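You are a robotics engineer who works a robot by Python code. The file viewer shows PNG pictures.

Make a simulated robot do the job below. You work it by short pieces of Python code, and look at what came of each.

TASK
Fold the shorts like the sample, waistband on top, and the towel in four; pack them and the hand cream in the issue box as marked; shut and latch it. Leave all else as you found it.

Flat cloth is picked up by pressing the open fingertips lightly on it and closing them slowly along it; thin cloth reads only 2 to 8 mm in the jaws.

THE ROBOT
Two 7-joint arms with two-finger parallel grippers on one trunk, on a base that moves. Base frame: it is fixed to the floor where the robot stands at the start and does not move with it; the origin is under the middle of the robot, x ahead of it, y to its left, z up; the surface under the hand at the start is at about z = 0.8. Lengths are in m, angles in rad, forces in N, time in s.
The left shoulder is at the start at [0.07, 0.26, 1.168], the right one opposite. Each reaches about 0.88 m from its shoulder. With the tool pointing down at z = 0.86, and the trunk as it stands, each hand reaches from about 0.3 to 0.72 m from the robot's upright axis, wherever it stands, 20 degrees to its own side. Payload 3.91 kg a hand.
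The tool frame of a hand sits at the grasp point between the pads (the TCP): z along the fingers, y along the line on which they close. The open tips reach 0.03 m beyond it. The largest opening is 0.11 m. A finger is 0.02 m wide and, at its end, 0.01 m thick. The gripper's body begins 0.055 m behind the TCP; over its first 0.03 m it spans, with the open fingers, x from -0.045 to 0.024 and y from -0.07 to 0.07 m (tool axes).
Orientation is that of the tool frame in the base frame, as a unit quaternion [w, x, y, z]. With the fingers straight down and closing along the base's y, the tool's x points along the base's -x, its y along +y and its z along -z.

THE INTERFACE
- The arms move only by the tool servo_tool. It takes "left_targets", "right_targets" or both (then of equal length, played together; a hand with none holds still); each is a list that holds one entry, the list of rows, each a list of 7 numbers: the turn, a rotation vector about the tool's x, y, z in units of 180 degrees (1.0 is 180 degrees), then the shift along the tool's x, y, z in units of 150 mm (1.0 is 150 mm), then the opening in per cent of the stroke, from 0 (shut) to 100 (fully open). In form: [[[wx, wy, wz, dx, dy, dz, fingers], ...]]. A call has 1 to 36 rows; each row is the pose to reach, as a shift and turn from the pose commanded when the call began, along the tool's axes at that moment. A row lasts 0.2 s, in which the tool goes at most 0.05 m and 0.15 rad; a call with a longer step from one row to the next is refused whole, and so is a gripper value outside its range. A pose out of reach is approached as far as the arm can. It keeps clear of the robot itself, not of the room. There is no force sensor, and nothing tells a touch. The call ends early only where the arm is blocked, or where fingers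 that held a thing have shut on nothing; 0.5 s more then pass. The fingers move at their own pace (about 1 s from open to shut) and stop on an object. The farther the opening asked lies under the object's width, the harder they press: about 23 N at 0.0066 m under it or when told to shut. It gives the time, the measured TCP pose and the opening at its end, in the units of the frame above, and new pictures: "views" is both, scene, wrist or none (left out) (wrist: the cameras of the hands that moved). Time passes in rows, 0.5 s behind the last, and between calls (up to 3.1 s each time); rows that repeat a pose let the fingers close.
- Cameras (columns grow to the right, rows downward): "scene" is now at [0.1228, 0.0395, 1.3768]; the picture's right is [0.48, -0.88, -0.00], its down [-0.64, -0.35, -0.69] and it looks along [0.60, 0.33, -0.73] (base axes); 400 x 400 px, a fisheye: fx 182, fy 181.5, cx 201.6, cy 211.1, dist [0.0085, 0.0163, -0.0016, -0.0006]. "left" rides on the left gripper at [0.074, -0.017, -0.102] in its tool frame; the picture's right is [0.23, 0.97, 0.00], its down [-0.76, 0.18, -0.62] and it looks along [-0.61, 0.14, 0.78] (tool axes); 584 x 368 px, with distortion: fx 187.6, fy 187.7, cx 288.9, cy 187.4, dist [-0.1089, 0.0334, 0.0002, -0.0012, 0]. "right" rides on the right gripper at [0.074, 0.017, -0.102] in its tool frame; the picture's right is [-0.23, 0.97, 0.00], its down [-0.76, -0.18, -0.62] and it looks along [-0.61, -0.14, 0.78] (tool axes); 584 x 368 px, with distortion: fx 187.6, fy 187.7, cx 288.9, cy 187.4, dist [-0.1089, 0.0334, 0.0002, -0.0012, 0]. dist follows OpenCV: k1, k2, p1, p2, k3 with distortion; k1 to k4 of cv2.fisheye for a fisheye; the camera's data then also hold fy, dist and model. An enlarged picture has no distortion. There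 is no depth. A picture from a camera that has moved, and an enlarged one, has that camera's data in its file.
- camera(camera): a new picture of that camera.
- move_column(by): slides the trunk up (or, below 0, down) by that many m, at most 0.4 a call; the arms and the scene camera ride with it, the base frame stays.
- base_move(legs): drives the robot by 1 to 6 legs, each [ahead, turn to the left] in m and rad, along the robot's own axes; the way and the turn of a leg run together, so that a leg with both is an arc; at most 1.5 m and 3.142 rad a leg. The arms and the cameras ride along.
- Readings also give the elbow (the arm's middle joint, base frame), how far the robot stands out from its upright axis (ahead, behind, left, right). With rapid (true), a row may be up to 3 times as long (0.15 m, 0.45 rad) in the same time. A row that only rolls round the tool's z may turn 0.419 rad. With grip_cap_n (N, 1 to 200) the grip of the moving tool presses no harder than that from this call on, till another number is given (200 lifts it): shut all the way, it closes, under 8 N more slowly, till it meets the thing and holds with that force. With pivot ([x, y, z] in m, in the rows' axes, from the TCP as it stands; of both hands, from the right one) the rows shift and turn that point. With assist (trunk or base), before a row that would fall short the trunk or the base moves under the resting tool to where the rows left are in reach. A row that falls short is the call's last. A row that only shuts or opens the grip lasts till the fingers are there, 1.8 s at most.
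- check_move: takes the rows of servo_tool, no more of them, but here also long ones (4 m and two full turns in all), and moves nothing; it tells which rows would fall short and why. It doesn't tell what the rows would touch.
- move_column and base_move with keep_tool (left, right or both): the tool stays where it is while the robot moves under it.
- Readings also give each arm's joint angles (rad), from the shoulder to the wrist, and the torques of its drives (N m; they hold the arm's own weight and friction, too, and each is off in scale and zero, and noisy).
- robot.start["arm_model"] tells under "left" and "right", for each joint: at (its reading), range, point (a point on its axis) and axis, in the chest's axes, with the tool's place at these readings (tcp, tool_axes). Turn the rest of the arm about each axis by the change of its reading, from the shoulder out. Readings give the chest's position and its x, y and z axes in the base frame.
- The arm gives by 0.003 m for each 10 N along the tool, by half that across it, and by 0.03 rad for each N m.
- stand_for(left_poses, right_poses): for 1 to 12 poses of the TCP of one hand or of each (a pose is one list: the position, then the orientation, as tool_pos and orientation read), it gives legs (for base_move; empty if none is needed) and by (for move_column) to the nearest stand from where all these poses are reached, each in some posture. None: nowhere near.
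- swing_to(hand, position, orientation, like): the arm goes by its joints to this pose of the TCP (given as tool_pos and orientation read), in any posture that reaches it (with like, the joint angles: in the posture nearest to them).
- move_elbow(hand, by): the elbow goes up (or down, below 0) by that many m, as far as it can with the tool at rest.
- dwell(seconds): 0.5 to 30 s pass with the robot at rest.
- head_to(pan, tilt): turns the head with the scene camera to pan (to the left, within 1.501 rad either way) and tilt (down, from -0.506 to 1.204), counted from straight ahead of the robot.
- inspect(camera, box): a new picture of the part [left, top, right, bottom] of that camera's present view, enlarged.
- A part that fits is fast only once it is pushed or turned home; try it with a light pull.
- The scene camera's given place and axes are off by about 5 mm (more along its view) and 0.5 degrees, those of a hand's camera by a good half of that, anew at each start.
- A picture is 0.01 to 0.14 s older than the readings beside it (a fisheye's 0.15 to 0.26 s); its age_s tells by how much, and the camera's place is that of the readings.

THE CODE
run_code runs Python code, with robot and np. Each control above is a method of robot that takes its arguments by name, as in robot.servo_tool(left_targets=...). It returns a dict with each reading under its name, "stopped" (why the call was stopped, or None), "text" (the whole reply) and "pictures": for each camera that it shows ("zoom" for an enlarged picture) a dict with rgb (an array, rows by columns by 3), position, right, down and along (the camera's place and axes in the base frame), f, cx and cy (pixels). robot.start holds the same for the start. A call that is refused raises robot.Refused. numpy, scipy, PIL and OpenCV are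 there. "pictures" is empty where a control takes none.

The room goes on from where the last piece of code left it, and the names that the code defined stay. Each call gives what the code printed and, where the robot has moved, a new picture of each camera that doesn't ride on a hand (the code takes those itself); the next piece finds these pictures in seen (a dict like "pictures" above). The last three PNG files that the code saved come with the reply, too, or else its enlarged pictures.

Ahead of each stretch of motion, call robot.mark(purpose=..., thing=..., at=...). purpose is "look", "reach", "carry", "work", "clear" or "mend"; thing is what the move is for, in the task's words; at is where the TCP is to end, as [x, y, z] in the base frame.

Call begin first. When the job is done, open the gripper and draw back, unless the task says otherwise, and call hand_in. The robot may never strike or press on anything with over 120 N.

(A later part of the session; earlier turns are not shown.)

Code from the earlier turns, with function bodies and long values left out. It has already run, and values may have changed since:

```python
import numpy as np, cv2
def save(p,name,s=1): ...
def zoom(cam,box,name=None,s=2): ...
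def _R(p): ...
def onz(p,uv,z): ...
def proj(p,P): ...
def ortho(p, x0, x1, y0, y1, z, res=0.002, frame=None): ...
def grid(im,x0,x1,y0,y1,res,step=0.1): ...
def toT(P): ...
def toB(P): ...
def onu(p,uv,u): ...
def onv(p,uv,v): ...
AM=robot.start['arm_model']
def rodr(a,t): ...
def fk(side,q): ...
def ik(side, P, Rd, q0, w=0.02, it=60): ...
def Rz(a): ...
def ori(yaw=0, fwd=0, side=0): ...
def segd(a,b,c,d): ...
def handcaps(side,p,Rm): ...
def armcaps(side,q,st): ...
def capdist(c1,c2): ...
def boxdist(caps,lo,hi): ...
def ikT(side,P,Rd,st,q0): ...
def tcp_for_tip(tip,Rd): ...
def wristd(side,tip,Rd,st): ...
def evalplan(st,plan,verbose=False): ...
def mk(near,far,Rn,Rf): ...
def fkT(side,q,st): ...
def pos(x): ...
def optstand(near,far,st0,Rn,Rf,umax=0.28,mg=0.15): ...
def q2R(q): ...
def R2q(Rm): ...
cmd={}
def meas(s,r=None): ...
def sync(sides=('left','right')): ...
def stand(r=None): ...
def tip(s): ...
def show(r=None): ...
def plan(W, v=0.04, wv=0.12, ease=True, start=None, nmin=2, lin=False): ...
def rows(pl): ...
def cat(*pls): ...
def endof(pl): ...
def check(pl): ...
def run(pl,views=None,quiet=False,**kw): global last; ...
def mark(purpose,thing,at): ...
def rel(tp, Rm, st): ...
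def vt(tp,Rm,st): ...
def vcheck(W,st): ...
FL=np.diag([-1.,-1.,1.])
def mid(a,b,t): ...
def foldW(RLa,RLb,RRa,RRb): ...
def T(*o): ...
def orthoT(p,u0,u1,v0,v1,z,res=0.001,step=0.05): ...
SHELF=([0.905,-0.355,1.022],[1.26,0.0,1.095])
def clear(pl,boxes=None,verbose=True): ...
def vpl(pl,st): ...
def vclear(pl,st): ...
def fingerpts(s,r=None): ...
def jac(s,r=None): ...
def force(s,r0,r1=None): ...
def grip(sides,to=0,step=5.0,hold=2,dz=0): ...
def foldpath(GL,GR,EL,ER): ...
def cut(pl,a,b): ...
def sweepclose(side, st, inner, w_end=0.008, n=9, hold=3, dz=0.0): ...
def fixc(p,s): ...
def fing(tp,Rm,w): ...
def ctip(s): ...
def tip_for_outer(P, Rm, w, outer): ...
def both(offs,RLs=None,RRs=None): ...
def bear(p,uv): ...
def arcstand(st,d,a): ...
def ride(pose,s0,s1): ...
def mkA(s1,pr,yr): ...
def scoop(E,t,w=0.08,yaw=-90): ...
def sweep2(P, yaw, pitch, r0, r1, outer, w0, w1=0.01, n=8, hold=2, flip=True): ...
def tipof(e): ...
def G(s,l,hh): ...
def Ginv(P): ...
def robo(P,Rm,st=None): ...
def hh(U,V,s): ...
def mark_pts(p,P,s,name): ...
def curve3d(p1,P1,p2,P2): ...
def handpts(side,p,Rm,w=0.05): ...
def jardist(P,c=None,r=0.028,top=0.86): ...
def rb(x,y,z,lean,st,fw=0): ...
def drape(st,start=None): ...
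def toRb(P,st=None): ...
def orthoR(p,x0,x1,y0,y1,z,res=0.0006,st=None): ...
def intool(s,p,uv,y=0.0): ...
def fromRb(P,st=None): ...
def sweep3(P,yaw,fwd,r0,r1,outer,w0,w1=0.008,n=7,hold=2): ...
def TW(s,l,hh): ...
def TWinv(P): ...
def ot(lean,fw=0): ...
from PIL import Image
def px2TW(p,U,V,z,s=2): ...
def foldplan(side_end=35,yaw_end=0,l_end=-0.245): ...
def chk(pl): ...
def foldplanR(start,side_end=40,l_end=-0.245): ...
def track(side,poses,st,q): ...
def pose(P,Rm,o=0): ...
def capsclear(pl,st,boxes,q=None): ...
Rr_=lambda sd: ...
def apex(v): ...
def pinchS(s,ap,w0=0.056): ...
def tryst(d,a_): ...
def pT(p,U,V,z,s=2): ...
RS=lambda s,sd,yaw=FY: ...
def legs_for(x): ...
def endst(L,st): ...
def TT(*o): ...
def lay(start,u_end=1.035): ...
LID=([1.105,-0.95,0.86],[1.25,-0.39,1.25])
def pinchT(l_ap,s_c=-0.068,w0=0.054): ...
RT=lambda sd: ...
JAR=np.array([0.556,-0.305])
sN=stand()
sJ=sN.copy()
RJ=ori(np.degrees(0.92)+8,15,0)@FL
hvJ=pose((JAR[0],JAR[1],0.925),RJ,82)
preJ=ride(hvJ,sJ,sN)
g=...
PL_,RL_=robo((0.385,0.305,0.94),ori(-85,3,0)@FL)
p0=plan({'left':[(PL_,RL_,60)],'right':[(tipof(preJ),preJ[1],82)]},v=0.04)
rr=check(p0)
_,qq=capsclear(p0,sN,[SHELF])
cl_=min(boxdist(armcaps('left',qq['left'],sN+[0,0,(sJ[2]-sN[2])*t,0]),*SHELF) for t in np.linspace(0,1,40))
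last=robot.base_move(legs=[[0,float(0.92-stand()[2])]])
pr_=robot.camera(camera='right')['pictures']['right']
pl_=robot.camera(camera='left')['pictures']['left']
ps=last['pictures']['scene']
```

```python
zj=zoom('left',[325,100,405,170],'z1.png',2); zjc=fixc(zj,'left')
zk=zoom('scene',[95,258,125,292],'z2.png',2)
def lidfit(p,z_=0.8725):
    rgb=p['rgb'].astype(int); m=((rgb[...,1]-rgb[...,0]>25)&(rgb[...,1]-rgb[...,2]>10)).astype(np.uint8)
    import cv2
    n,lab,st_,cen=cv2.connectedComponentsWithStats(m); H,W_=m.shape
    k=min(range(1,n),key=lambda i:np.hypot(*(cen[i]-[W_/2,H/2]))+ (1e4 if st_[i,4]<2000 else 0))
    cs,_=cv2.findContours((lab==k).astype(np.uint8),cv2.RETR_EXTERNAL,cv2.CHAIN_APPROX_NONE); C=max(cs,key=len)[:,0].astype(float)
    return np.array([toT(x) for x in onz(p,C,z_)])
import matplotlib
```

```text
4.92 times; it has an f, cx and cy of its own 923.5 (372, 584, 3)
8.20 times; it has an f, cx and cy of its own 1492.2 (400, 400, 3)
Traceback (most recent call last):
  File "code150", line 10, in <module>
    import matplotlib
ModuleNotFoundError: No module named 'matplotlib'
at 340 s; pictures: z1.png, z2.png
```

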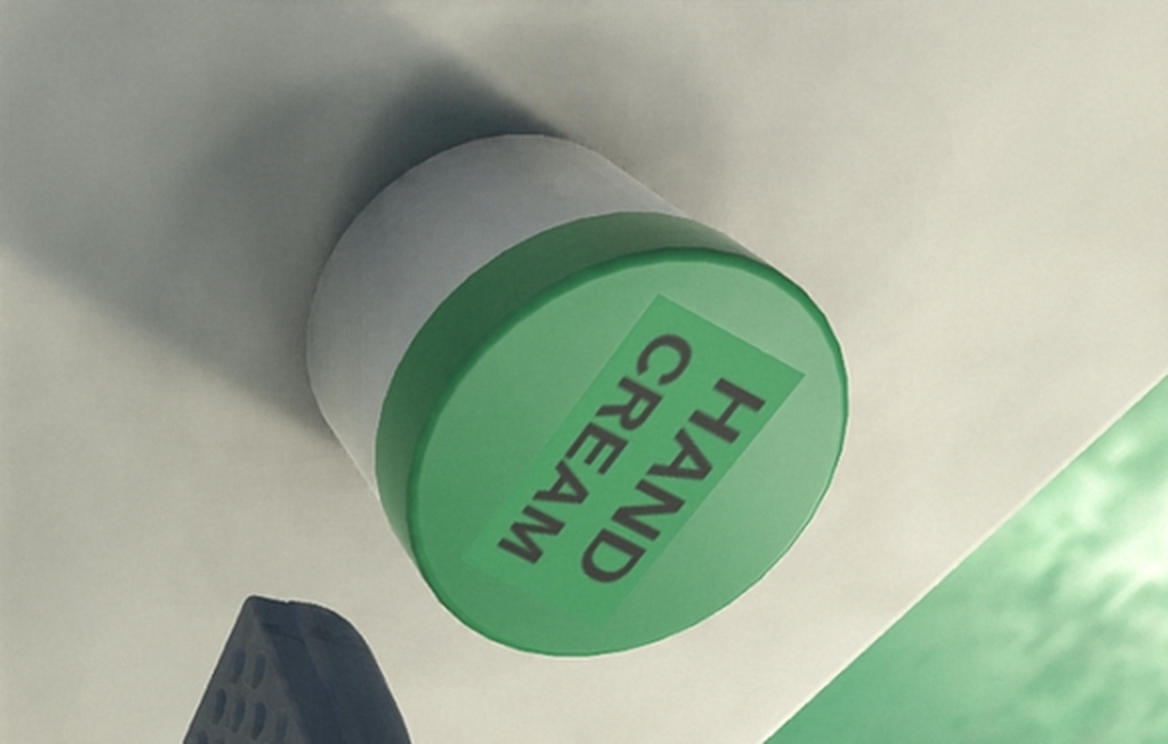

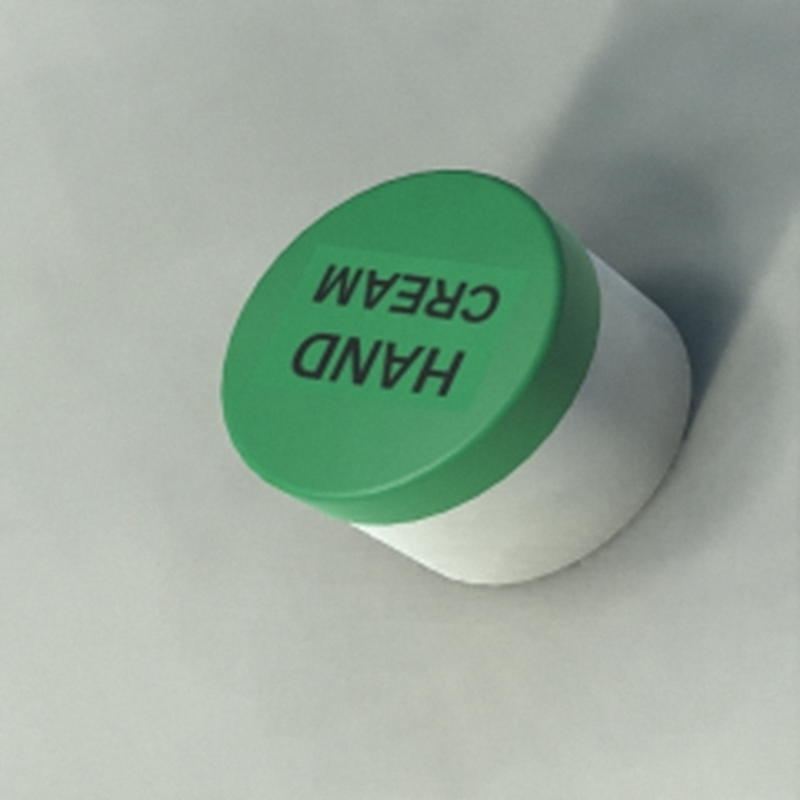

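```python
def circ(p,pts,z_):
    P=np.array([pT(p,U,V,z_) for U,V in pts])[:,:2]; A_=np.c_[2*P,np.ones(len(P))]; x=np.linalg.lstsq(A_,(P**2).sum(1),rcond=None)[0]
    return x[:2].round(4),round(float(np.sqrt(x[2]+x[0]**2+x[1]**2)),4)
top=[(690,249),(800,290),(848,400),(790,555),(660,642),(560,656),(450,615),(408,510),(470,365),(580,275)]
bot=[(307,345),(325,262),(390,183),(460,143),(530,134)]
print('base',circ(zjc,bot,0.80))
for z_ in (0.868,0.8725,0.877): print(z_,circ(zjc,top,z_),circ(zk,[(450,170),(545,215),(565,290),(510,410),(400,485),(320,495),(240,455),(221,390),(270,275),(360,195)],z_))
print('lidlow',[circ(zjc,[(376,450),(400,360),(470,275),(560,222),(640,211)],z_) for z_ in (0.852,0.856)])
sN=stand()
for yw in (-70,-85,-100,-115):
  for fw in (15,25):
    Rj=ori(np.degrees(sN[2])+yw,fw,0)@FL; tcpJ=np.array([0.556,-0.305,0.855])
    PR_,RR_=robo((0.43,-0.27,0.98),ori(0,5,0)@FL)
    g=plan({'left':[(tcpJ+0.03*Rj[:,2]+[0,0,0.08],Rj,82),(tcpJ+0.03*Rj[:,2],Rj,82),(tcpJ+0.03*Rj[:,2]+[0,0,0.10],Rj,82)],'right':[(PR_,RR_,60),(None,None,None),(None,None,None)]})
    print(yw,fw,chk(g))
```

```text
base (array([ 0.5638, -0.3061]), 0.0256)
0.868 (array([ 0.569 , -0.3063]), 0.0253) (array([ 0.5659, -0.3088]), 0.0264)
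0.8725 (array([ 0.5718, -0.3067]), 0.0248) (array([ 0.5652, -0.3117]), 0.0262)
0.877 (array([ 0.5747, -0.307 ]), 0.0242) (array([ 0.5645, -0.3145]), 0.0259)
lidlow [(array([ 0.5688, -0.3065]), 0.0255), (array([ 0.5711, -0.3068]), 0.0252)]
-70 15 left hand would fall short: row 4, 5, 6, 7, 8, 9, 10, 11, 12, 13, 14, 15, 16 (row 4: joint 4 at its end (1 is at the shoulder); sh
-70 25 left hand would fall short: row 4, 5, 6, 7, 8, 9, 10, 11, 12, 13, 14, 15, 16 (row 4: joint 4 at its end (1 is at the shoulder); sh
-85 15 left hand would fall short: row 5, 6, 7, 8, 9, 10, 11, 12, 13, 14, 15, 16 (row 5: joint 3, 4 at its end (1 is at the shoulder); sh
-85 25 left hand would fall short: row 5, 6, 7, 8, 9, 10, 11, 12, 13, 14, 15, 16 (row 5: joint 3, 4 at its end (1 is at the shoulder); sh
-100 15 left hand would fall short: row 5, 6, 7, 8, 9, 10, 11, 12, 13, 14, 15, 16 (row 5: joint 3, 4 at its end (1 is at the shoulder); sh
-100 25 left hand would fall short: row 5, 6, 7, 8, 9, 10, 11, 12, 13, 14, 15, 16 (row 5: joint 3, 4 at its end (1 is at the shoulder); sh
-115 15 left hand would fall short: row 5, 6, 7, 8, 9, 10, 11, 12, 13, 14, 15, 16 (row 5: joint 3, 4 at its end (1 is at the shoulder); sh
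-115 25 left hand would fall short: row 5, 6, 7, 8, 9, 10, 11, 12, 13, 14, 15, 16 (row 5: joint 3, 4 at its end (1 is at the shoulder); sh
at 340 s; pictures: scene
```

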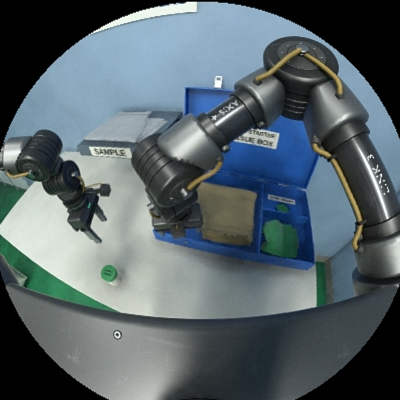

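```python
JAR=np.array([0.565,-0.306]); SOCK=np.array([1.008,-0.847]); sN=stand()
def jarplan(st,yaw0,yaw1,pitch,start):
    R0=ori(yaw0,pitch,0)@FL; R1=ori(yaw1,pitch,0)@FL
    tp=lambda xy,z,Rm: np.array([xy[0],xy[1],z])+0.03*Rm[:,2]
    Rm_=mid(R0,R1,0.5)
    return plan({'right':[(tp(JAR,0.94,R0),R0,72),(tp(JAR,0.852,R0),R0,72),(tp(JAR,0.94,R0),R0,40),(tp((0.78,-0.56),0.96,Rm_),Rm_,40),(tp(SOCK,0.94,R1),R1,40),(tp(SOCK,0.86,R1),R1,40)]},start=start)
q0={s:np.array(last[s+'_joint angles']) for s in AM}
for back in (0.10,0.13):
  for hd in (0.6,0.7,0.8):
    st=arcstand(sN,-back,0); st[2]=hd
    start={'right':ride((*cmd['right'],82),sN,st)}
    jp=jarplan(st,np.degrees(hd)+15,5,15,start)
    o,_=capsclear(jp,st,[SHELF,LID])
    print(st.round(3),chk(vpl(jp,st)),o[:,0].max().round(3),o[:,1:].min(0).round(3))
```

```text
[ 0.265 -0.683  0.6    1.172] every row is in reach 0.0 [0.023 0.157 0.023]
[ 0.265 -0.683  0.7    1.172] every row is in reach 0.0 [0.058 0.155 0.023]
[ 0.265 -0.683  0.8    1.172] every row is in reach 0.0 [0.089 0.154 0.023]
[ 0.236 -0.691  0.6    1.172] every row is in reach 0.0 [0.033 0.157 0.023]
[ 0.236 -0.691  0.7    1.172] every row is in reach 0.0 [0.071 0.156 0.023]
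[ 0.236 -0.691  0.8    1.172] every row is in reach 0.0 [0.09  0.154 0.023]
at 340 s; pictures: scene
```

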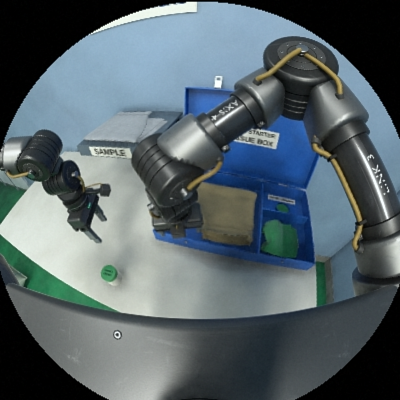

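```python
mark('reach','hand cream',(JAR[0],JAR[1],0.852))
last=robot.base_move(legs=[[-0.10,0],[0,0.47]]); sync(); show()
pr_=robot.camera(camera='right')['pictures']['right']; pl_=robot.camera(camera='left')['pictures']['left']
save(pr_,'r.png',2)
ps=last['pictures']['scene']; Image.fromarray(ps['rgb']).resize((1000,1000),Image.LANCZOS).save('s.png')
```

```text
t 342.6 stopped None stand [ 0.2651 -0.6839  0.7224  1.1718]
  left tip [ 0.352  -0.202   0.9406] err [0. 0. 0.] z [ 0.04 -0.04 -1.  ] y [-0.69 -0.73 -0.  ] w 0.0672 el [ 0.14 -0.09  1.32]
    q [ 2.21  0.84 -2.22  2.4  -1.12  0.18 -1.58] tq [14.77, -4.72, 4.62, -1.67, 0.03, 0.04, 0.06]
  right tip [ 0.5249 -0.3749  0.9247] err [0. 0. 0.] z [ 0.17  0.19 -0.97] y [ 0.76 -0.65  0.  ] w 0.0902 el [ 0.65 -0.53  1.34]
    q [ 2.08 -0.25 -1.92  2.   -1.08  0.03  0.52] tq [15.7, 6.36, 6.14, -2.52, -0.27, -0.45, -0.06]
at 343 s; pictures: scene, r.png, s.png
```

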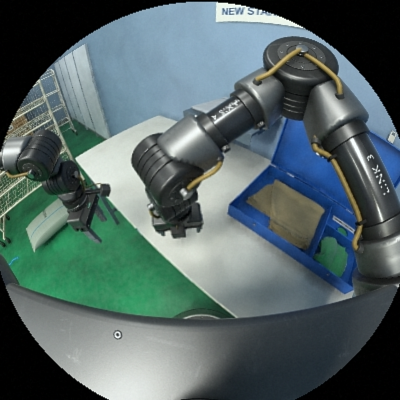

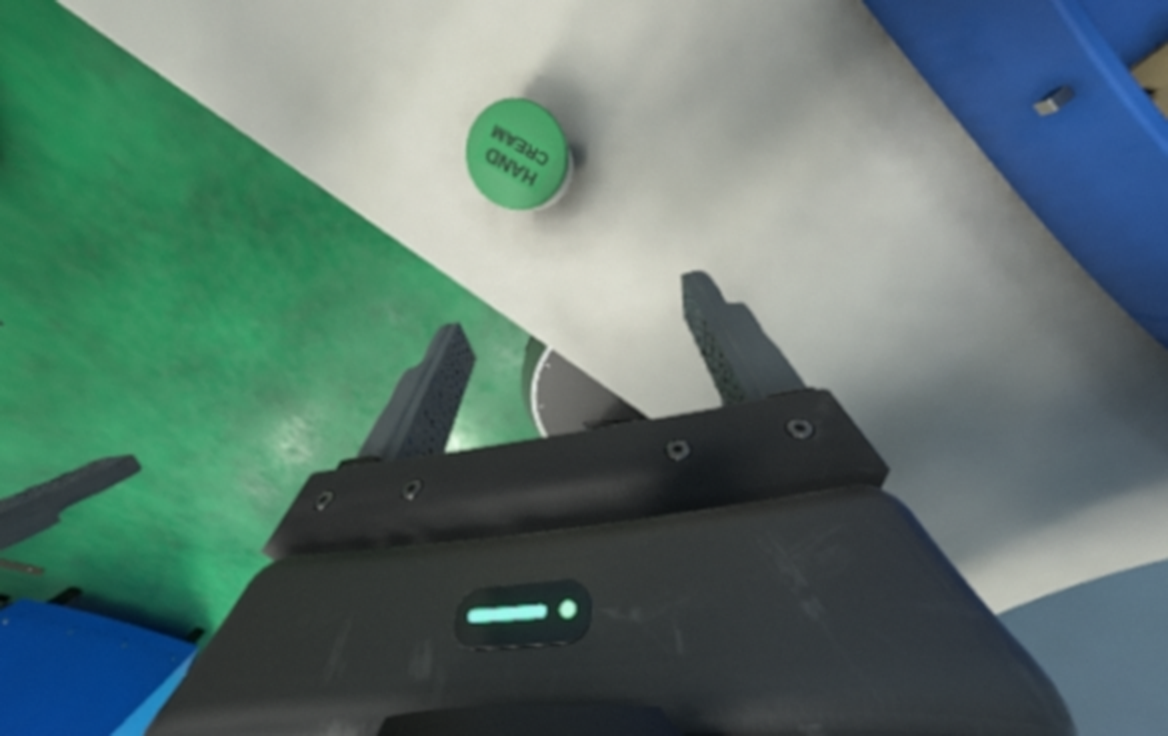

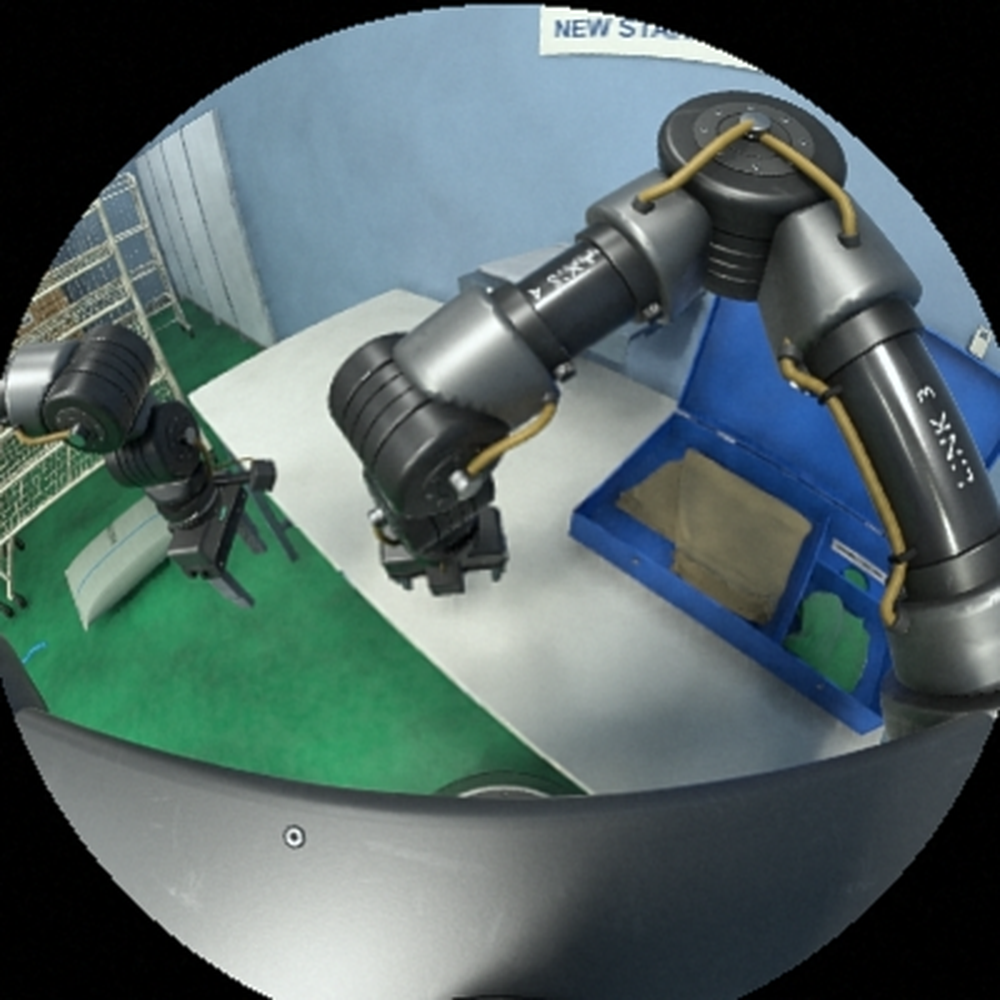

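```python
zj=zoom('right',[220,35,300,118],None); zjc=fixc(zj,'right')
import cv2
def greenfit(p,z_,thr=25):
    rgb=p['rgb'].astype(int); m=((rgb[...,1]-rgb[...,0]>thr)&(rgb[...,1]-rgb[...,2]>10)).astype(np.uint8)
    n,lab,st_,cen=cv2.connectedComponentsWithStats(m); H,W_=m.shape
    k=min(range(1,n),key=lambda i:np.hypot(*(cen[i]-[W_/2,H/2]))+(1e4 if st_[i,4]<2000 else 0))
    cs,_=cv2.findContours((lab==k).astype(np.uint8),cv2.RETR_EXTERNAL,cv2.CHAIN_APPROX_NONE); C=cv2.convexHull(max(cs,key=len))[:,0].astype(float)
    P=np.array([toT(x) for x in onz(p,C,z_)])[:,:2]; A_=np.c_[2*P,np.ones(len(P))]; x=np.linalg.lstsq(A_,(P**2).sum(1),rcond=None)[0]
    return x[:2].round(4),round(float(np.sqrt(x[2]+x[0]**2+x[1]**2)),4)
cJ,rJ=greenfit(zjc,0.862); print(cJ,rJ)
assert np.linalg.norm(cJ-JAR)<0.008
JAR=(cJ+np.array([0.5645,-0.306]))/2
RJ=ori(52,15,0)@FL
tp=lambda xy,z,Rm: np.array([xy[0],xy[1],z])+0.03*Rm[:,2]
a=plan({'right':[(tp(JAR,0.915,RJ)-0.012*RJ[:,2]*[1,1,0],RJ,74),(tp(JAR,0.853,RJ),RJ,72)]},v=0.028)
rr=check(a); clear(a)
r0=last
r=run(a,views='wrist'); save(r['pictures']['right'],'r.png',2)
e=a['right'][-1]
r=run({'right':[(e[0],e[1],0.)]},views='wrist',grip_cap_n=14); save(r['pictures']['right'],'r2.png',2); print(force('right',r0))
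```

```text
3.97 times; it has an f, cx and cy of its own 745.2 (372, 584, 3)
[ 0.5608 -0.309 ] 0.0262
8 rows: every row is in reach
ik err 0.0002 arms 0.071 at 2 boxes [0.266] at [7] of 8
t 344.6 stopped None stand [ 0.2642 -0.6835  0.722   1.172 ]
  left tip [ 0.3515 -0.2016  0.9404] err [-0.5  0.3 -0.2] z [ 0.04 -0.04 -1.  ] y [-0.69 -0.73 -0.  ] w 0.0672 el [ 0.14 -0.09  1.32]
    q [ 2.21  0.84 -2.22  2.4  -1.12  0.18 -1.58] tq [14.9, -4.38, 5.18, -1.72, 0.16, 0.05, 0.0]
  right tip [ 0.567  -0.3013  0.8237] err [-0.4  0.2 -0.3] z [ 0.16  0.2  -0.97] y [ 0.79 -0.62  0.  ] w 0.081 el [ 0.67 -0.5   1.22]
    q [ 1.76 -0.28 -2.05  1.6  -1.07 -0.09  0.12] tq [19.73, 2.83, 6.36, -1.87, -0.02, -0.46, -0.03]
t 346.2 stopped None stand [ 0.2644 -0.6834  0.722   1.172 ]
  left tip [ 0.3516 -0.2017  0.9404] err [-0.4  0.3 -0.2] z [ 0.04 -0.04 -1.  ] y [-0.69 -0.73 -0.  ] w 0.0672 el [ 0.14 -0.09  1.32]
    q [ 2.21  0.84 -2.22  2.4  -1.12  0.18 -1.58] tq [15.43, -4.45, 5.23, -1.53, 0.18, 0.03, -0.02]
  right tip [ 0.567  -0.3015  0.824 ] err [-0.4  0.1  0. ] z [ 0.16  0.2  -0.97] y [ 0.79 -0.62  0.  ] w 0.0529 el [ 0.67 -0.5   1.22]
    q [ 1.76 -0.28 -2.05  1.6  -1.07 -0.09  0.12] tq [19.39, 3.12, 7.49, -2.08, 0.08, -0.36, 0.0]
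[ 3.8  1.6 -9.2]
at 346 s; pictures: scene, r.png, r2.png
```

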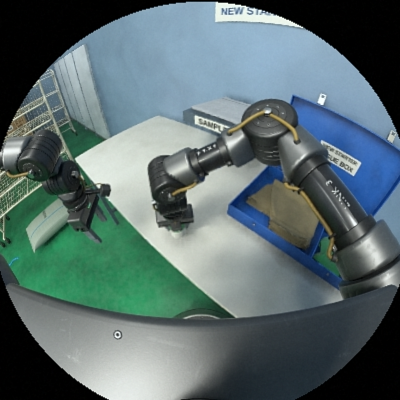

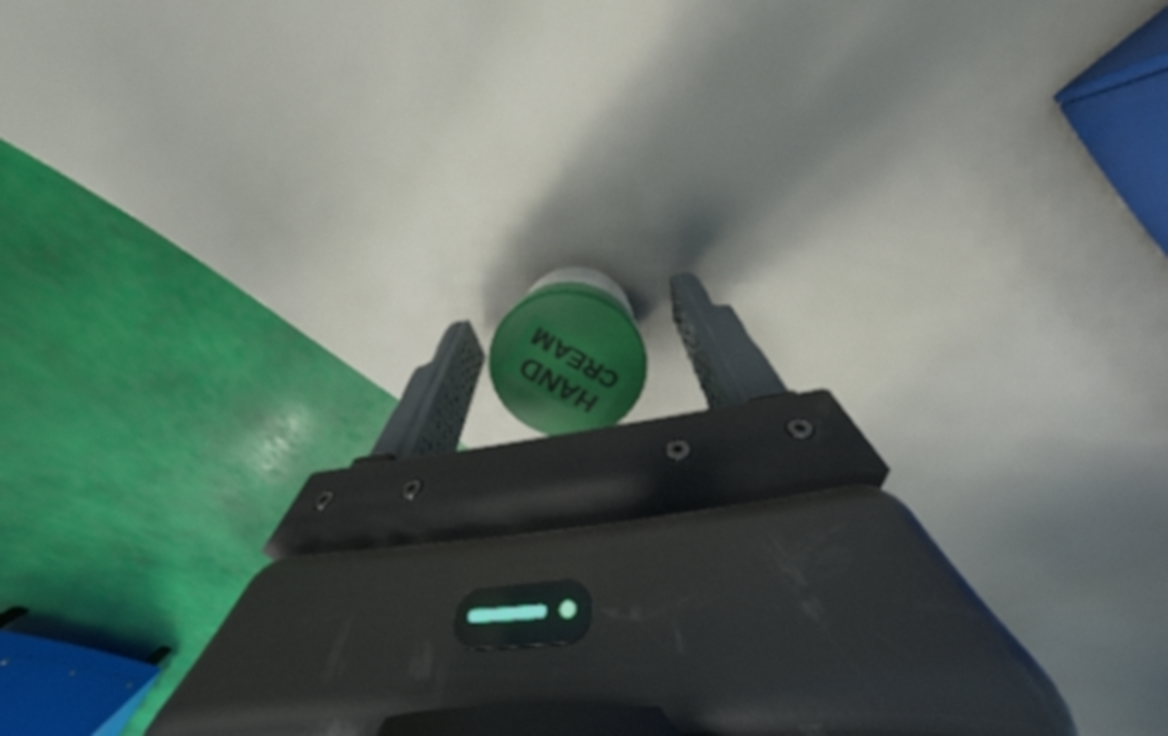

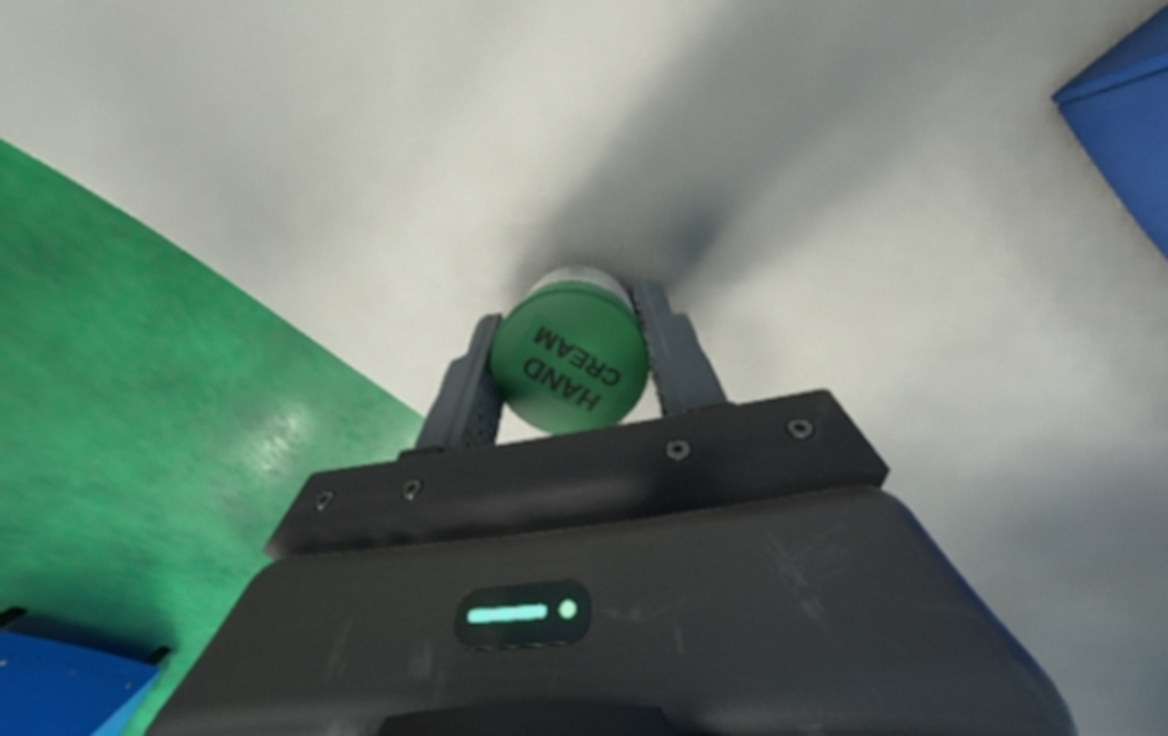

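```python
prc=fixc(r['pictures']['right'],'right')
cH,rH=circ(prc,[(491,360),(505,320),(535,296),(570,291),(610,303),(640,330),(650,365),(638,402),(612,425),(530,424),(503,398)],0.862); print(cH,rH,meas('right')[0])
pG,RG=meas('right'); jar_bot=RG.T@(np.array([cH[0],cH[1],0.80])-pG); print(jar_bot)
R1=ori(3,15,0)@FL
def tipfor(xy,zb,Rm): return np.array([xy[0],xy[1],zb])-Rm@jar_bot+0.03*Rm[:,2]
c=plan({'right':[(tipfor(cH+[0.005,-0.005],0.85,RJ),RJ,0),(tipfor((0.66,-0.44),0.905,mid(RJ,R1,0.3)),mid(RJ,R1,0.3),0),(tipfor((0.83,-0.68),0.915,mid(RJ,R1,0.75)),mid(RJ,R1,0.75),0),(tipfor((0.975,-0.842),0.89,R1),R1,0)]},v=0.042)
rr=check(c); clear(c,[SHELF,LID])
mark('carry','hand cream',(1.008,-0.847,0.862))
r=run(c,views='wrist'); save(r['pictures']['right'],'r.png',2)
```

```text
[ 0.5651 -0.3057] 0.0248 [ 0.5623 -0.3074  0.853 ]
[-0.0104  0.0011  0.0521]
20 rows: every row is in reach
ik err 0.0001 arms 0.089 at 0 boxes [0.181 0.06 ] at [ 7 19] of 20
!! time_s: 348.8
left_tool_pos: [0.4018, -0.0382, 0.9703]
left_orientation: [0.004, 0.986, -0.165, 0.027]
left_gripper_width: 0.0672
left_joint angles: [2.213, 0.843, -2.215, 2.4, -1.122, 0.178, -1.583]
left_joint torques: [15.28, -4.34, 5.02, -1.34, 0.07, 0.06, 0.0]
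left_elbow: [0.165, -0.026, 1.318]
right_tool_pos: [0.722, -0.0965, 0.9473]
right_orientation: [-0.071, 0.827, 0.547, 0.11]
right_gripper_width: 0.0
right_joint angles: [1.957, -0.026, -1.927, 1.957, -1.189, -0.017, 0.365]
right_joint torques: [19.05, 3.12, 6.72, -2.73, -0.26, -0.32, -0.09]
right_elbow: [0.899, -0.219, 1.304]
right joints allow a turn about the tool's z of: [2.618, -3.491]
trunk travel left (down, up): [-0.681, 0.259]
robot x, y, heading: [0.5205, -0.518, 1.147]
stands out: [0.53, 0.28, 0.6, 0.32]
chest position: [0.5224, -0.5136, 1.1713]
chest axes: [[0.4115, 0.9114, -0.0002], [-0.9114, 0.4115, -0.0003], [-0.0002, 0.0003, 1.0]]
head pan, tilt: [0.0, 0.902]
stopped in row 5 (right hand): the held thing left the tool; the commanded pose is now the measured one
t 348.8 stopped stopped in row 5 (right hand): the held thing left the tool; the commanded pose is now the measured one stand [ 0.2644 -0.6832  0.722   1.1713]
  left tip [ 0.3516 -0.2015  0.9403] err [-0.4  0.5 -0.3] z [ 0.04 -0.04 -1.  ] y [-0.69 -0.73 -0.  ] w 0.0672 el [ 0.14 -0.09  1.32]
    q [ 2.21  0.84 -2.22  2.4  -1.12  0.18 -1.58] tq [15.28, -4.34, 5.02, -1.34, 0.07, 0.06, 0.0]
  right tip [ 0.6239 -0.3802  0.9183] err [0. 0. 0.] z [ 0.19  0.17 -0.97] y [ 0.68 -0.74  0.  ] w 0.0 el [ 0.73 -0.57  1.3 ]
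    q [ 1.96 -0.03 -1.93  1.96 -1.19 -0.02  0.36] tq [19.05, 3.12, 6.72, -2.73, -0.26, -0.32, -0.09]
at 349 s; pictures: scene, r.png
```

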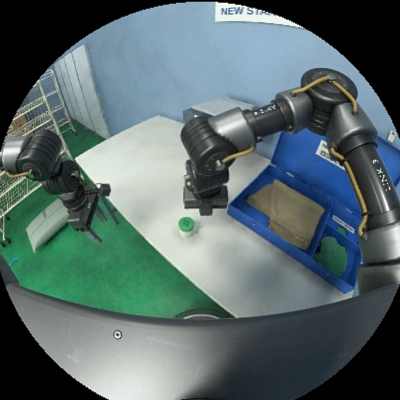

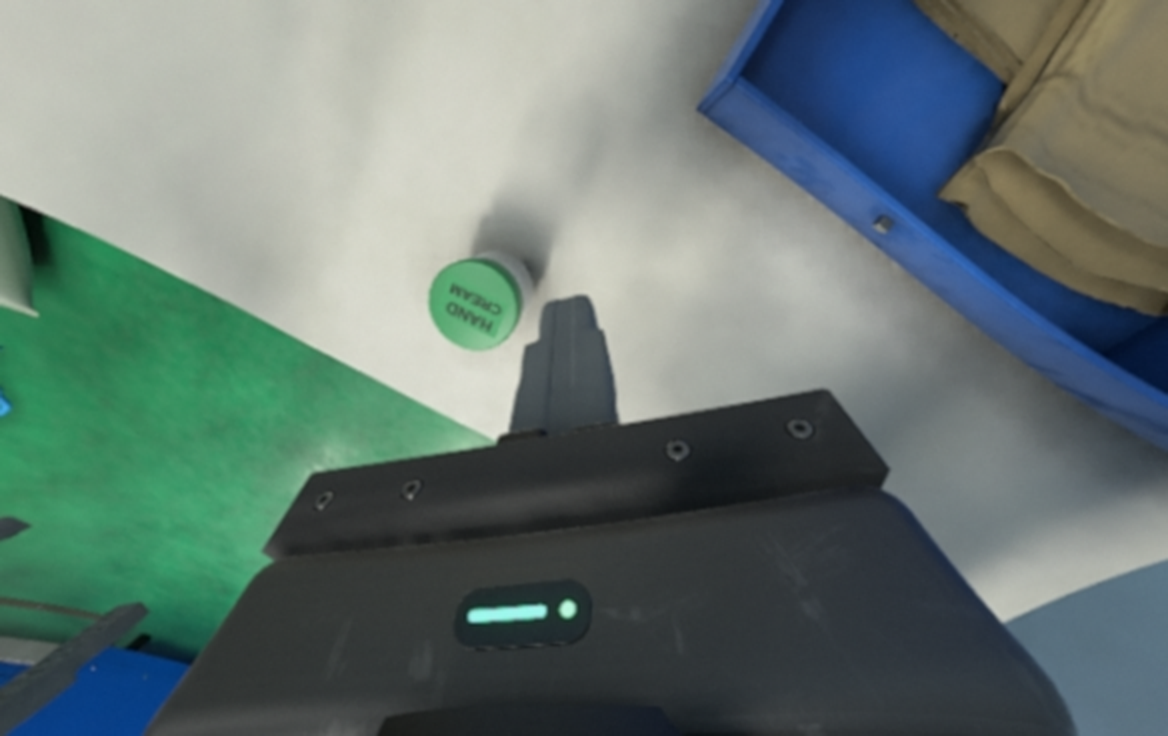

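```python
zj=zoom('right',[200,110,285,190],'z1.png',2); zjc=fixc(zj,'right')
zk=zoom('scene',[172,211,202,241],'z2.png',2)
print(greenfit(zjc,0.86),greenfit(zk,0.86))
```

```text
4.47 times; it has an f, cx and cy of its own 839.3 (372, 584, 3)
8.20 times; it has an f, cx and cy of its own 1492.2 (400, 400, 3)
(array([ 0.5879, -0.3329]), 0.0272) (array([ 0.5876, -0.3306]), 0.0304)
at 349 s; pictures: z1.png, z2.png
```

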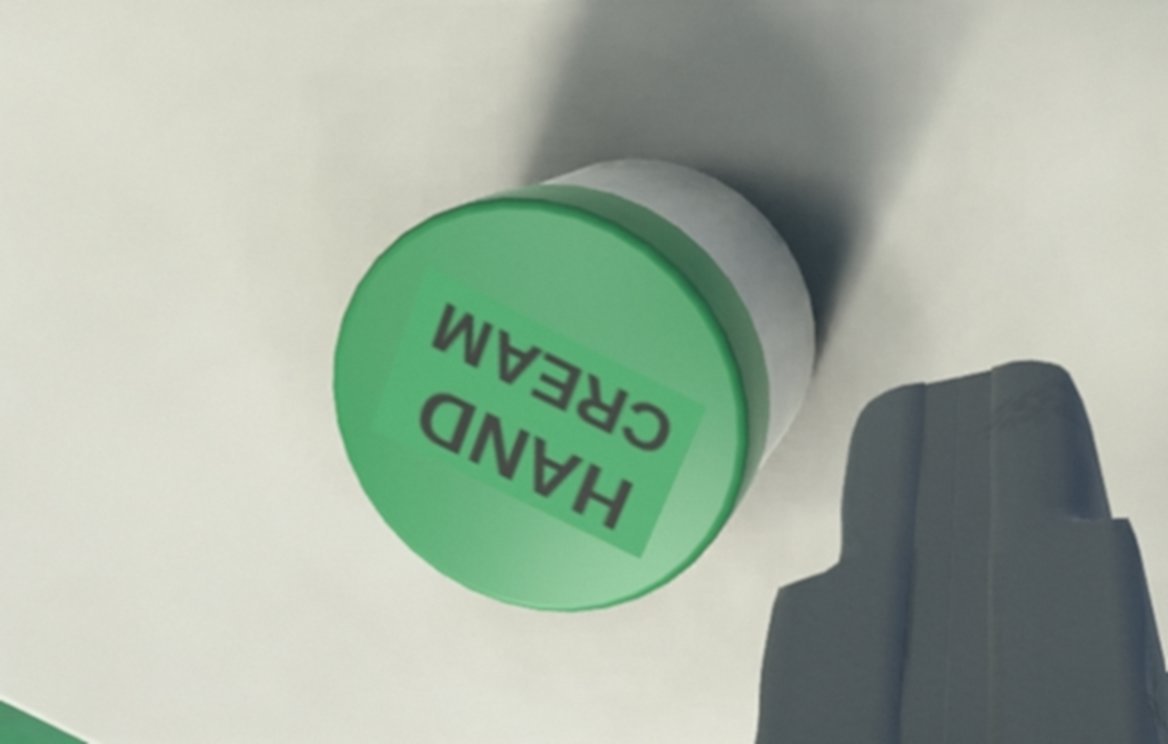

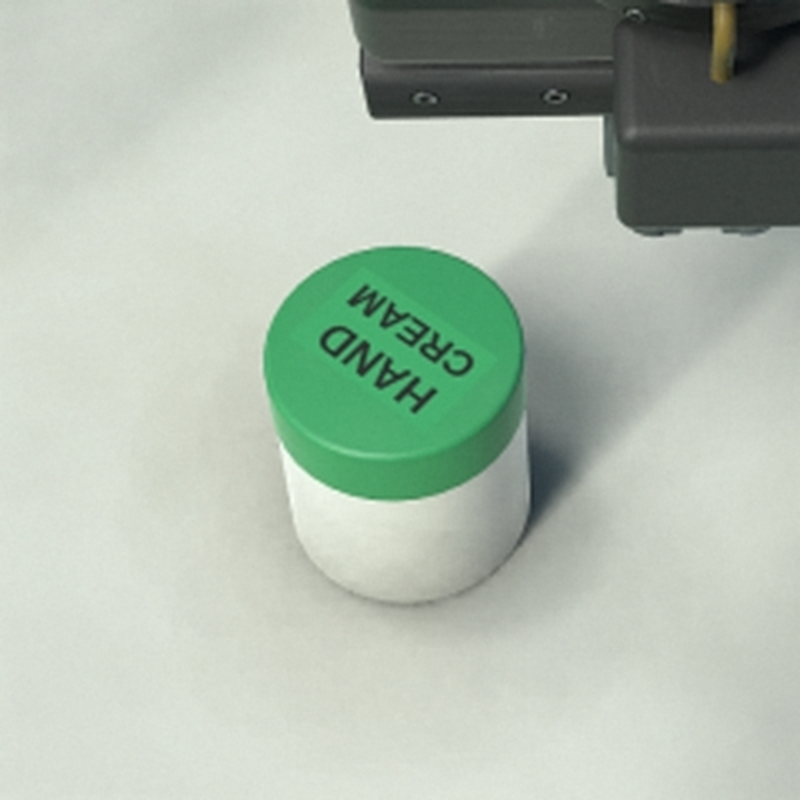

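```python
cJ,rJ=circ(zjc,[(333,380),(365,280),(450,208),(530,198),(640,240),(720,330),(748,430),(715,540),(640,597),(560,611),(450,580),(365,490)],0.858); print(cJ,rJ)
print('base',circ(zjc,[(600,163),(650,159),(720,183),(790,255),(815,340),(808,395)],0.80))
JAR=cJ
RJ=ori(45,15,0)@FL
a=plan({'right':[(tp(JAR,0.925,RJ)-0.012*RJ[:,2]*[1,1,0],RJ,70),(tp(JAR,0.89,RJ)-0.006*RJ[:,2]*[1,1,0],RJ,74),(tp(JAR,0.851,RJ),RJ,72)]},v=0.02)
print([(tipof(x).round(3),round(x[2])) for x in a['right']])
rr=check(a); clear(a)
mark('mend','hand cream',(JAR[0],JAR[1],0.851))
r=run(a,views='wrist',grip_cap_n=200); save(r['pictures']['right'],'r.png',2)
```

```text
[ 0.5856 -0.3319] 0.0264
base (array([ 0.5841, -0.3315]), 0.0266)
[(array([ 0.621, -0.376,  0.918]), 3), (array([ 0.613, -0.365,  0.917]), 13), (array([ 0.603, -0.351,  0.914]), 28), (array([ 0.594, -0.337,  0.907]), 46), (array([ 0.589, -0.328,  0.894]), 70), (array([ 0.589, -0.328,  0.876]), 72), (array([ 0.59 , -0.327,  0.858]), 74), (array([ 0.591, -0.327,  0.84 ]), 73), (array([ 0.591, -0.327,  0.827]), 72), (array([ 0.591, -0.326,  0.822]), 72)]
10 rows: every row is in reach
ik err 0.0001 arms 0.1 at 4 boxes [0.217] at [0] of 10
t 351.1 stopped None stand [ 0.2643 -0.6833  0.722   1.1706]
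  left tip [ 0.3515 -0.2016  0.9403] err [-0.5  0.4 -0.3] z [ 0.04 -0.04 -1.  ] y [-0.69 -0.73 -0.  ] w 0.0672 el [ 0.14 -0.09  1.32]
    q [ 2.22  0.84 -2.22  2.4  -1.12  0.18 -1.58] tq [15.49, -4.0, 5.12, -1.73, 0.01, 0.09, 0.02]
  right tip [ 0.5903 -0.3271  0.8222] err [-0.8 -0.6  0.2] z [ 0.18  0.18 -0.97] y [ 0.71 -0.71  0.  ] w 0.0797 el [ 0.69 -0.51  1.23]
    q [ 1.76 -0.21 -2.05  1.68 -1.1  -0.12  0.25] tq [20.06, 2.59, 7.06, -1.38, -0.1, -0.5, 0.01]
at 351 s; pictures: scene, r.png
```

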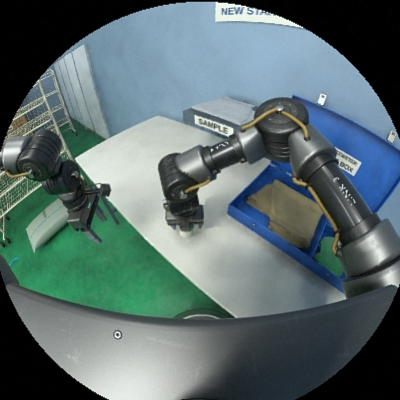

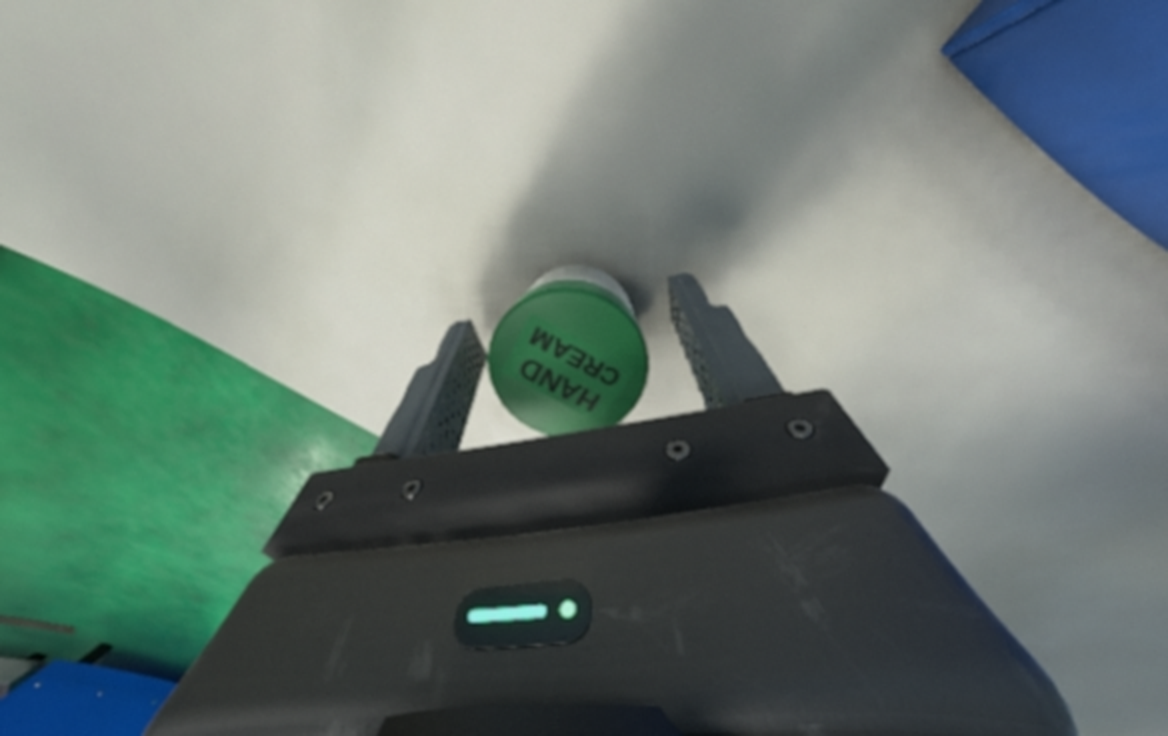

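```python
prc=fixc(r['pictures']['right'],'right'); pG,RG=meas('right')
toppts=[(489,360),(503,320),(535,295),(570,289),(610,302),(638,328),(649,365),(637,402),(612,425),(530,425),(502,398)]
for z_ in (0.854,0.858): 
    cH,rH=circ(prc,toppts,z_); print(z_,cH,rH,(RG.T@(np.array([cH[0],cH[1],z_])-pG)).round(4))
e=a['right'][-1]
r1=run({'right':[(e[0],e[1],0.)]},views='wrist'); 
c=plan({'right':[(tipof(e)+[0,0,0.02],None,0)]},v=0.01)
r2=run(c,views='wrist')
A1=r1['pictures']['right']['rgb'][120:230,225:345]; A2=r2['pictures']['right']['rgb'][120:230,225:345]
Image.fromarray(np.hstack([A1,A2])).resize((1200,550),Image.LANCZOS).save('cmp.png')
zk=zoom('scene',[165,205,205,250],'z2.png',2)
```

```text
0.854 [ 0.5851 -0.3317] 0.0264 [ 0.0015 -0.0004 -0.0025]
0.858 [ 0.5867 -0.3311] 0.0255 [ 0.004   0.0003 -0.006 ]
t 352.4 stopped None stand [ 0.2644 -0.6834  0.722   1.1707]
  left tip [ 0.3516 -0.2017  0.9404] err [-0.4  0.3 -0.2] z [ 0.04 -0.04 -1.  ] y [-0.69 -0.73 -0.  ] w 0.0672 el [ 0.14 -0.09  1.32]
    q [ 2.22  0.84 -2.22  2.4  -1.12  0.18 -1.58] tq [15.07, -4.63, 5.58, -1.57, 0.13, -0.04, 0.04]
  right tip [ 0.5906 -0.3271  0.822 ] err [-0.4 -0.6  0. ] z [ 0.18  0.18 -0.97] y [ 0.71 -0.71  0.  ] w 0.0529 el [ 0.69 -0.51  1.23]
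    q [ 1.76 -0.21 -2.05  1.68 -1.1  -0.12  0.25] tq [19.61, 2.61, 6.92, -2.03, -0.01, -0.41, -0.06]
t 353.9 stopped None stand [ 0.2647 -0.6833  0.722   1.1707]
  left tip [ 0.3518 -0.2015  0.9403] err [-0.2  0.4 -0.3] z [ 0.04 -0.04 -1.  ] y [-0.69 -0.73 -0.  ] w 0.0672 el [ 0.14 -0.09  1.32]
    q [ 2.22  0.84 -2.22  2.4  -1.12  0.18 -1.58] tq [15.21, -4.16, 4.93, -1.54, 0.11, -0.01, 0.01]
  right tip [ 0.591  -0.3272  0.8418] err [ 0.  -0.6 -0.2] z [ 0.18  0.18 -0.97] y [ 0.71 -0.71  0.  ] w 0.0529 el [ 0.69 -0.52  1.24]
    q [ 1.8  -0.2  -2.02  1.7  -1.12 -0.09  0.26] tq [20.52, 2.68, 7.7, -2.09, -0.27, -0.4, -0.04]
8.20 times; it has an f, cx and cy of its own 1492.2 (400, 400, 3)
at 354 s; pictures: scene, cmp.png, z2.png
```

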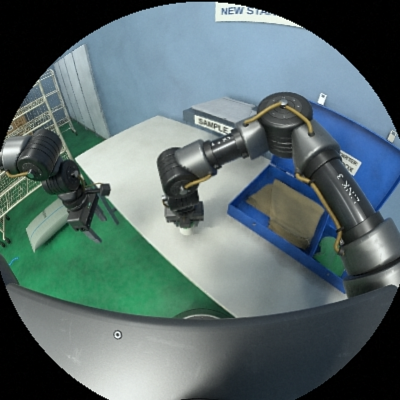

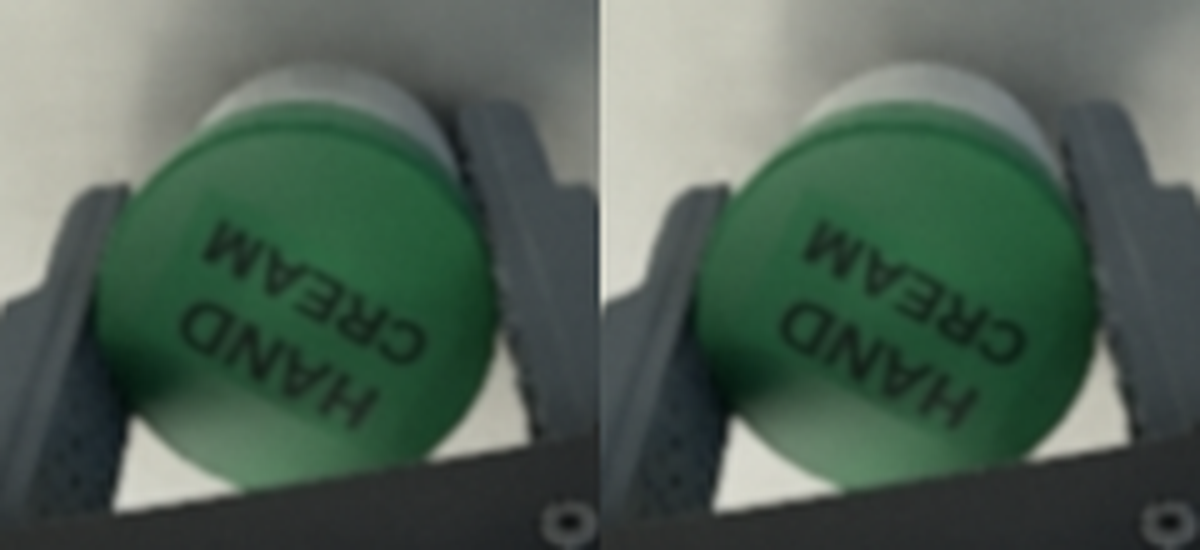

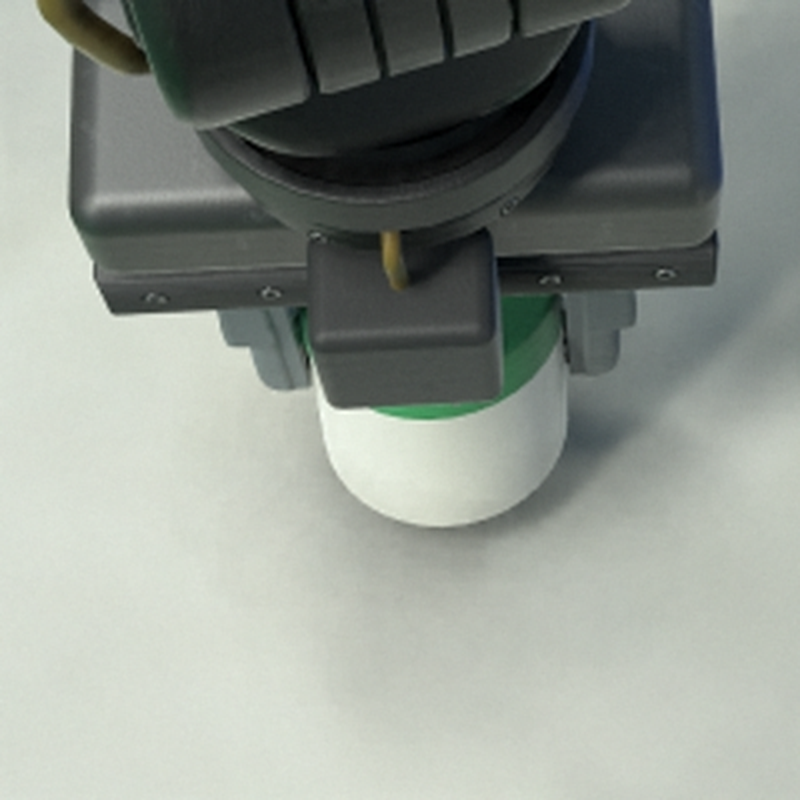

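```python
cH,rH=circ(prc,toppts,0.855); jar_bot=RG.T@(np.array([cH[0],cH[1],0.80])-pG); jar_bot[1]=0; print(jar_bot)
c=plan({'right':[(tipfor(cH+[0.012,-0.014],0.858,RJ),RJ,0),(tipfor((0.665,-0.44),0.895,mid(RJ,R1,0.3)),mid(RJ,R1,0.3),0),(tipfor((0.83,-0.68),0.90,mid(RJ,R1,0.75)),mid(RJ,R1,0.75),0),(tipfor((0.965,-0.842),0.885,R1),R1,0)]},v=0.032)
rr=check(c); clear(c,[SHELF,LID])
mark('carry','hand cream',(1.008,-0.847,0.860))
r=run(c,views='wrist'); save(r['pictures']['right'],'r.png',2)
A3=r['pictures']['right']['rgb'][120:230,225:345]
Image.fromarray(np.hstack([A1,A3])).resize((1200,550),Image.LANCZOS).save('cmp.png')
```

```text
[-0.012   0.      0.0498]
23 rows: every row is in reach
ik err 0.0001 arms 0.116 at 0 boxes [0.176 0.067] at [ 6 22] of 23
t 359.0 stopped None stand [ 0.2648 -0.6837  0.722   1.1707]
  left tip [ 0.352  -0.2019  0.9405] err [-0.   0.1 -0.1] z [ 0.04 -0.04 -1.  ] y [-0.69 -0.73 -0.  ] w 0.0672 el [ 0.14 -0.09  1.32]
    q [ 2.22  0.84 -2.22  2.4  -1.12  0.18 -1.58] tq [14.78, -4.43, 5.01, -1.45, 0.16, 0.02, 0.03]
  right tip [ 0.9715 -0.8428  0.9066] err [ 0.  -1.2 -0.6] z [ 0.26  0.02 -0.97] y [ 0.06 -1.   -0.  ] w 0.0529 el [ 0.79 -1.06  1.21]
    q [ 2.2   1.41 -2.22  1.92 -1.41 -0.16 -0.42] tq [10.37, -9.86, 8.68, -0.72, 0.2, -0.56, -0.02]
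at 359 s; pictures: scene, r.png, cmp.png
```

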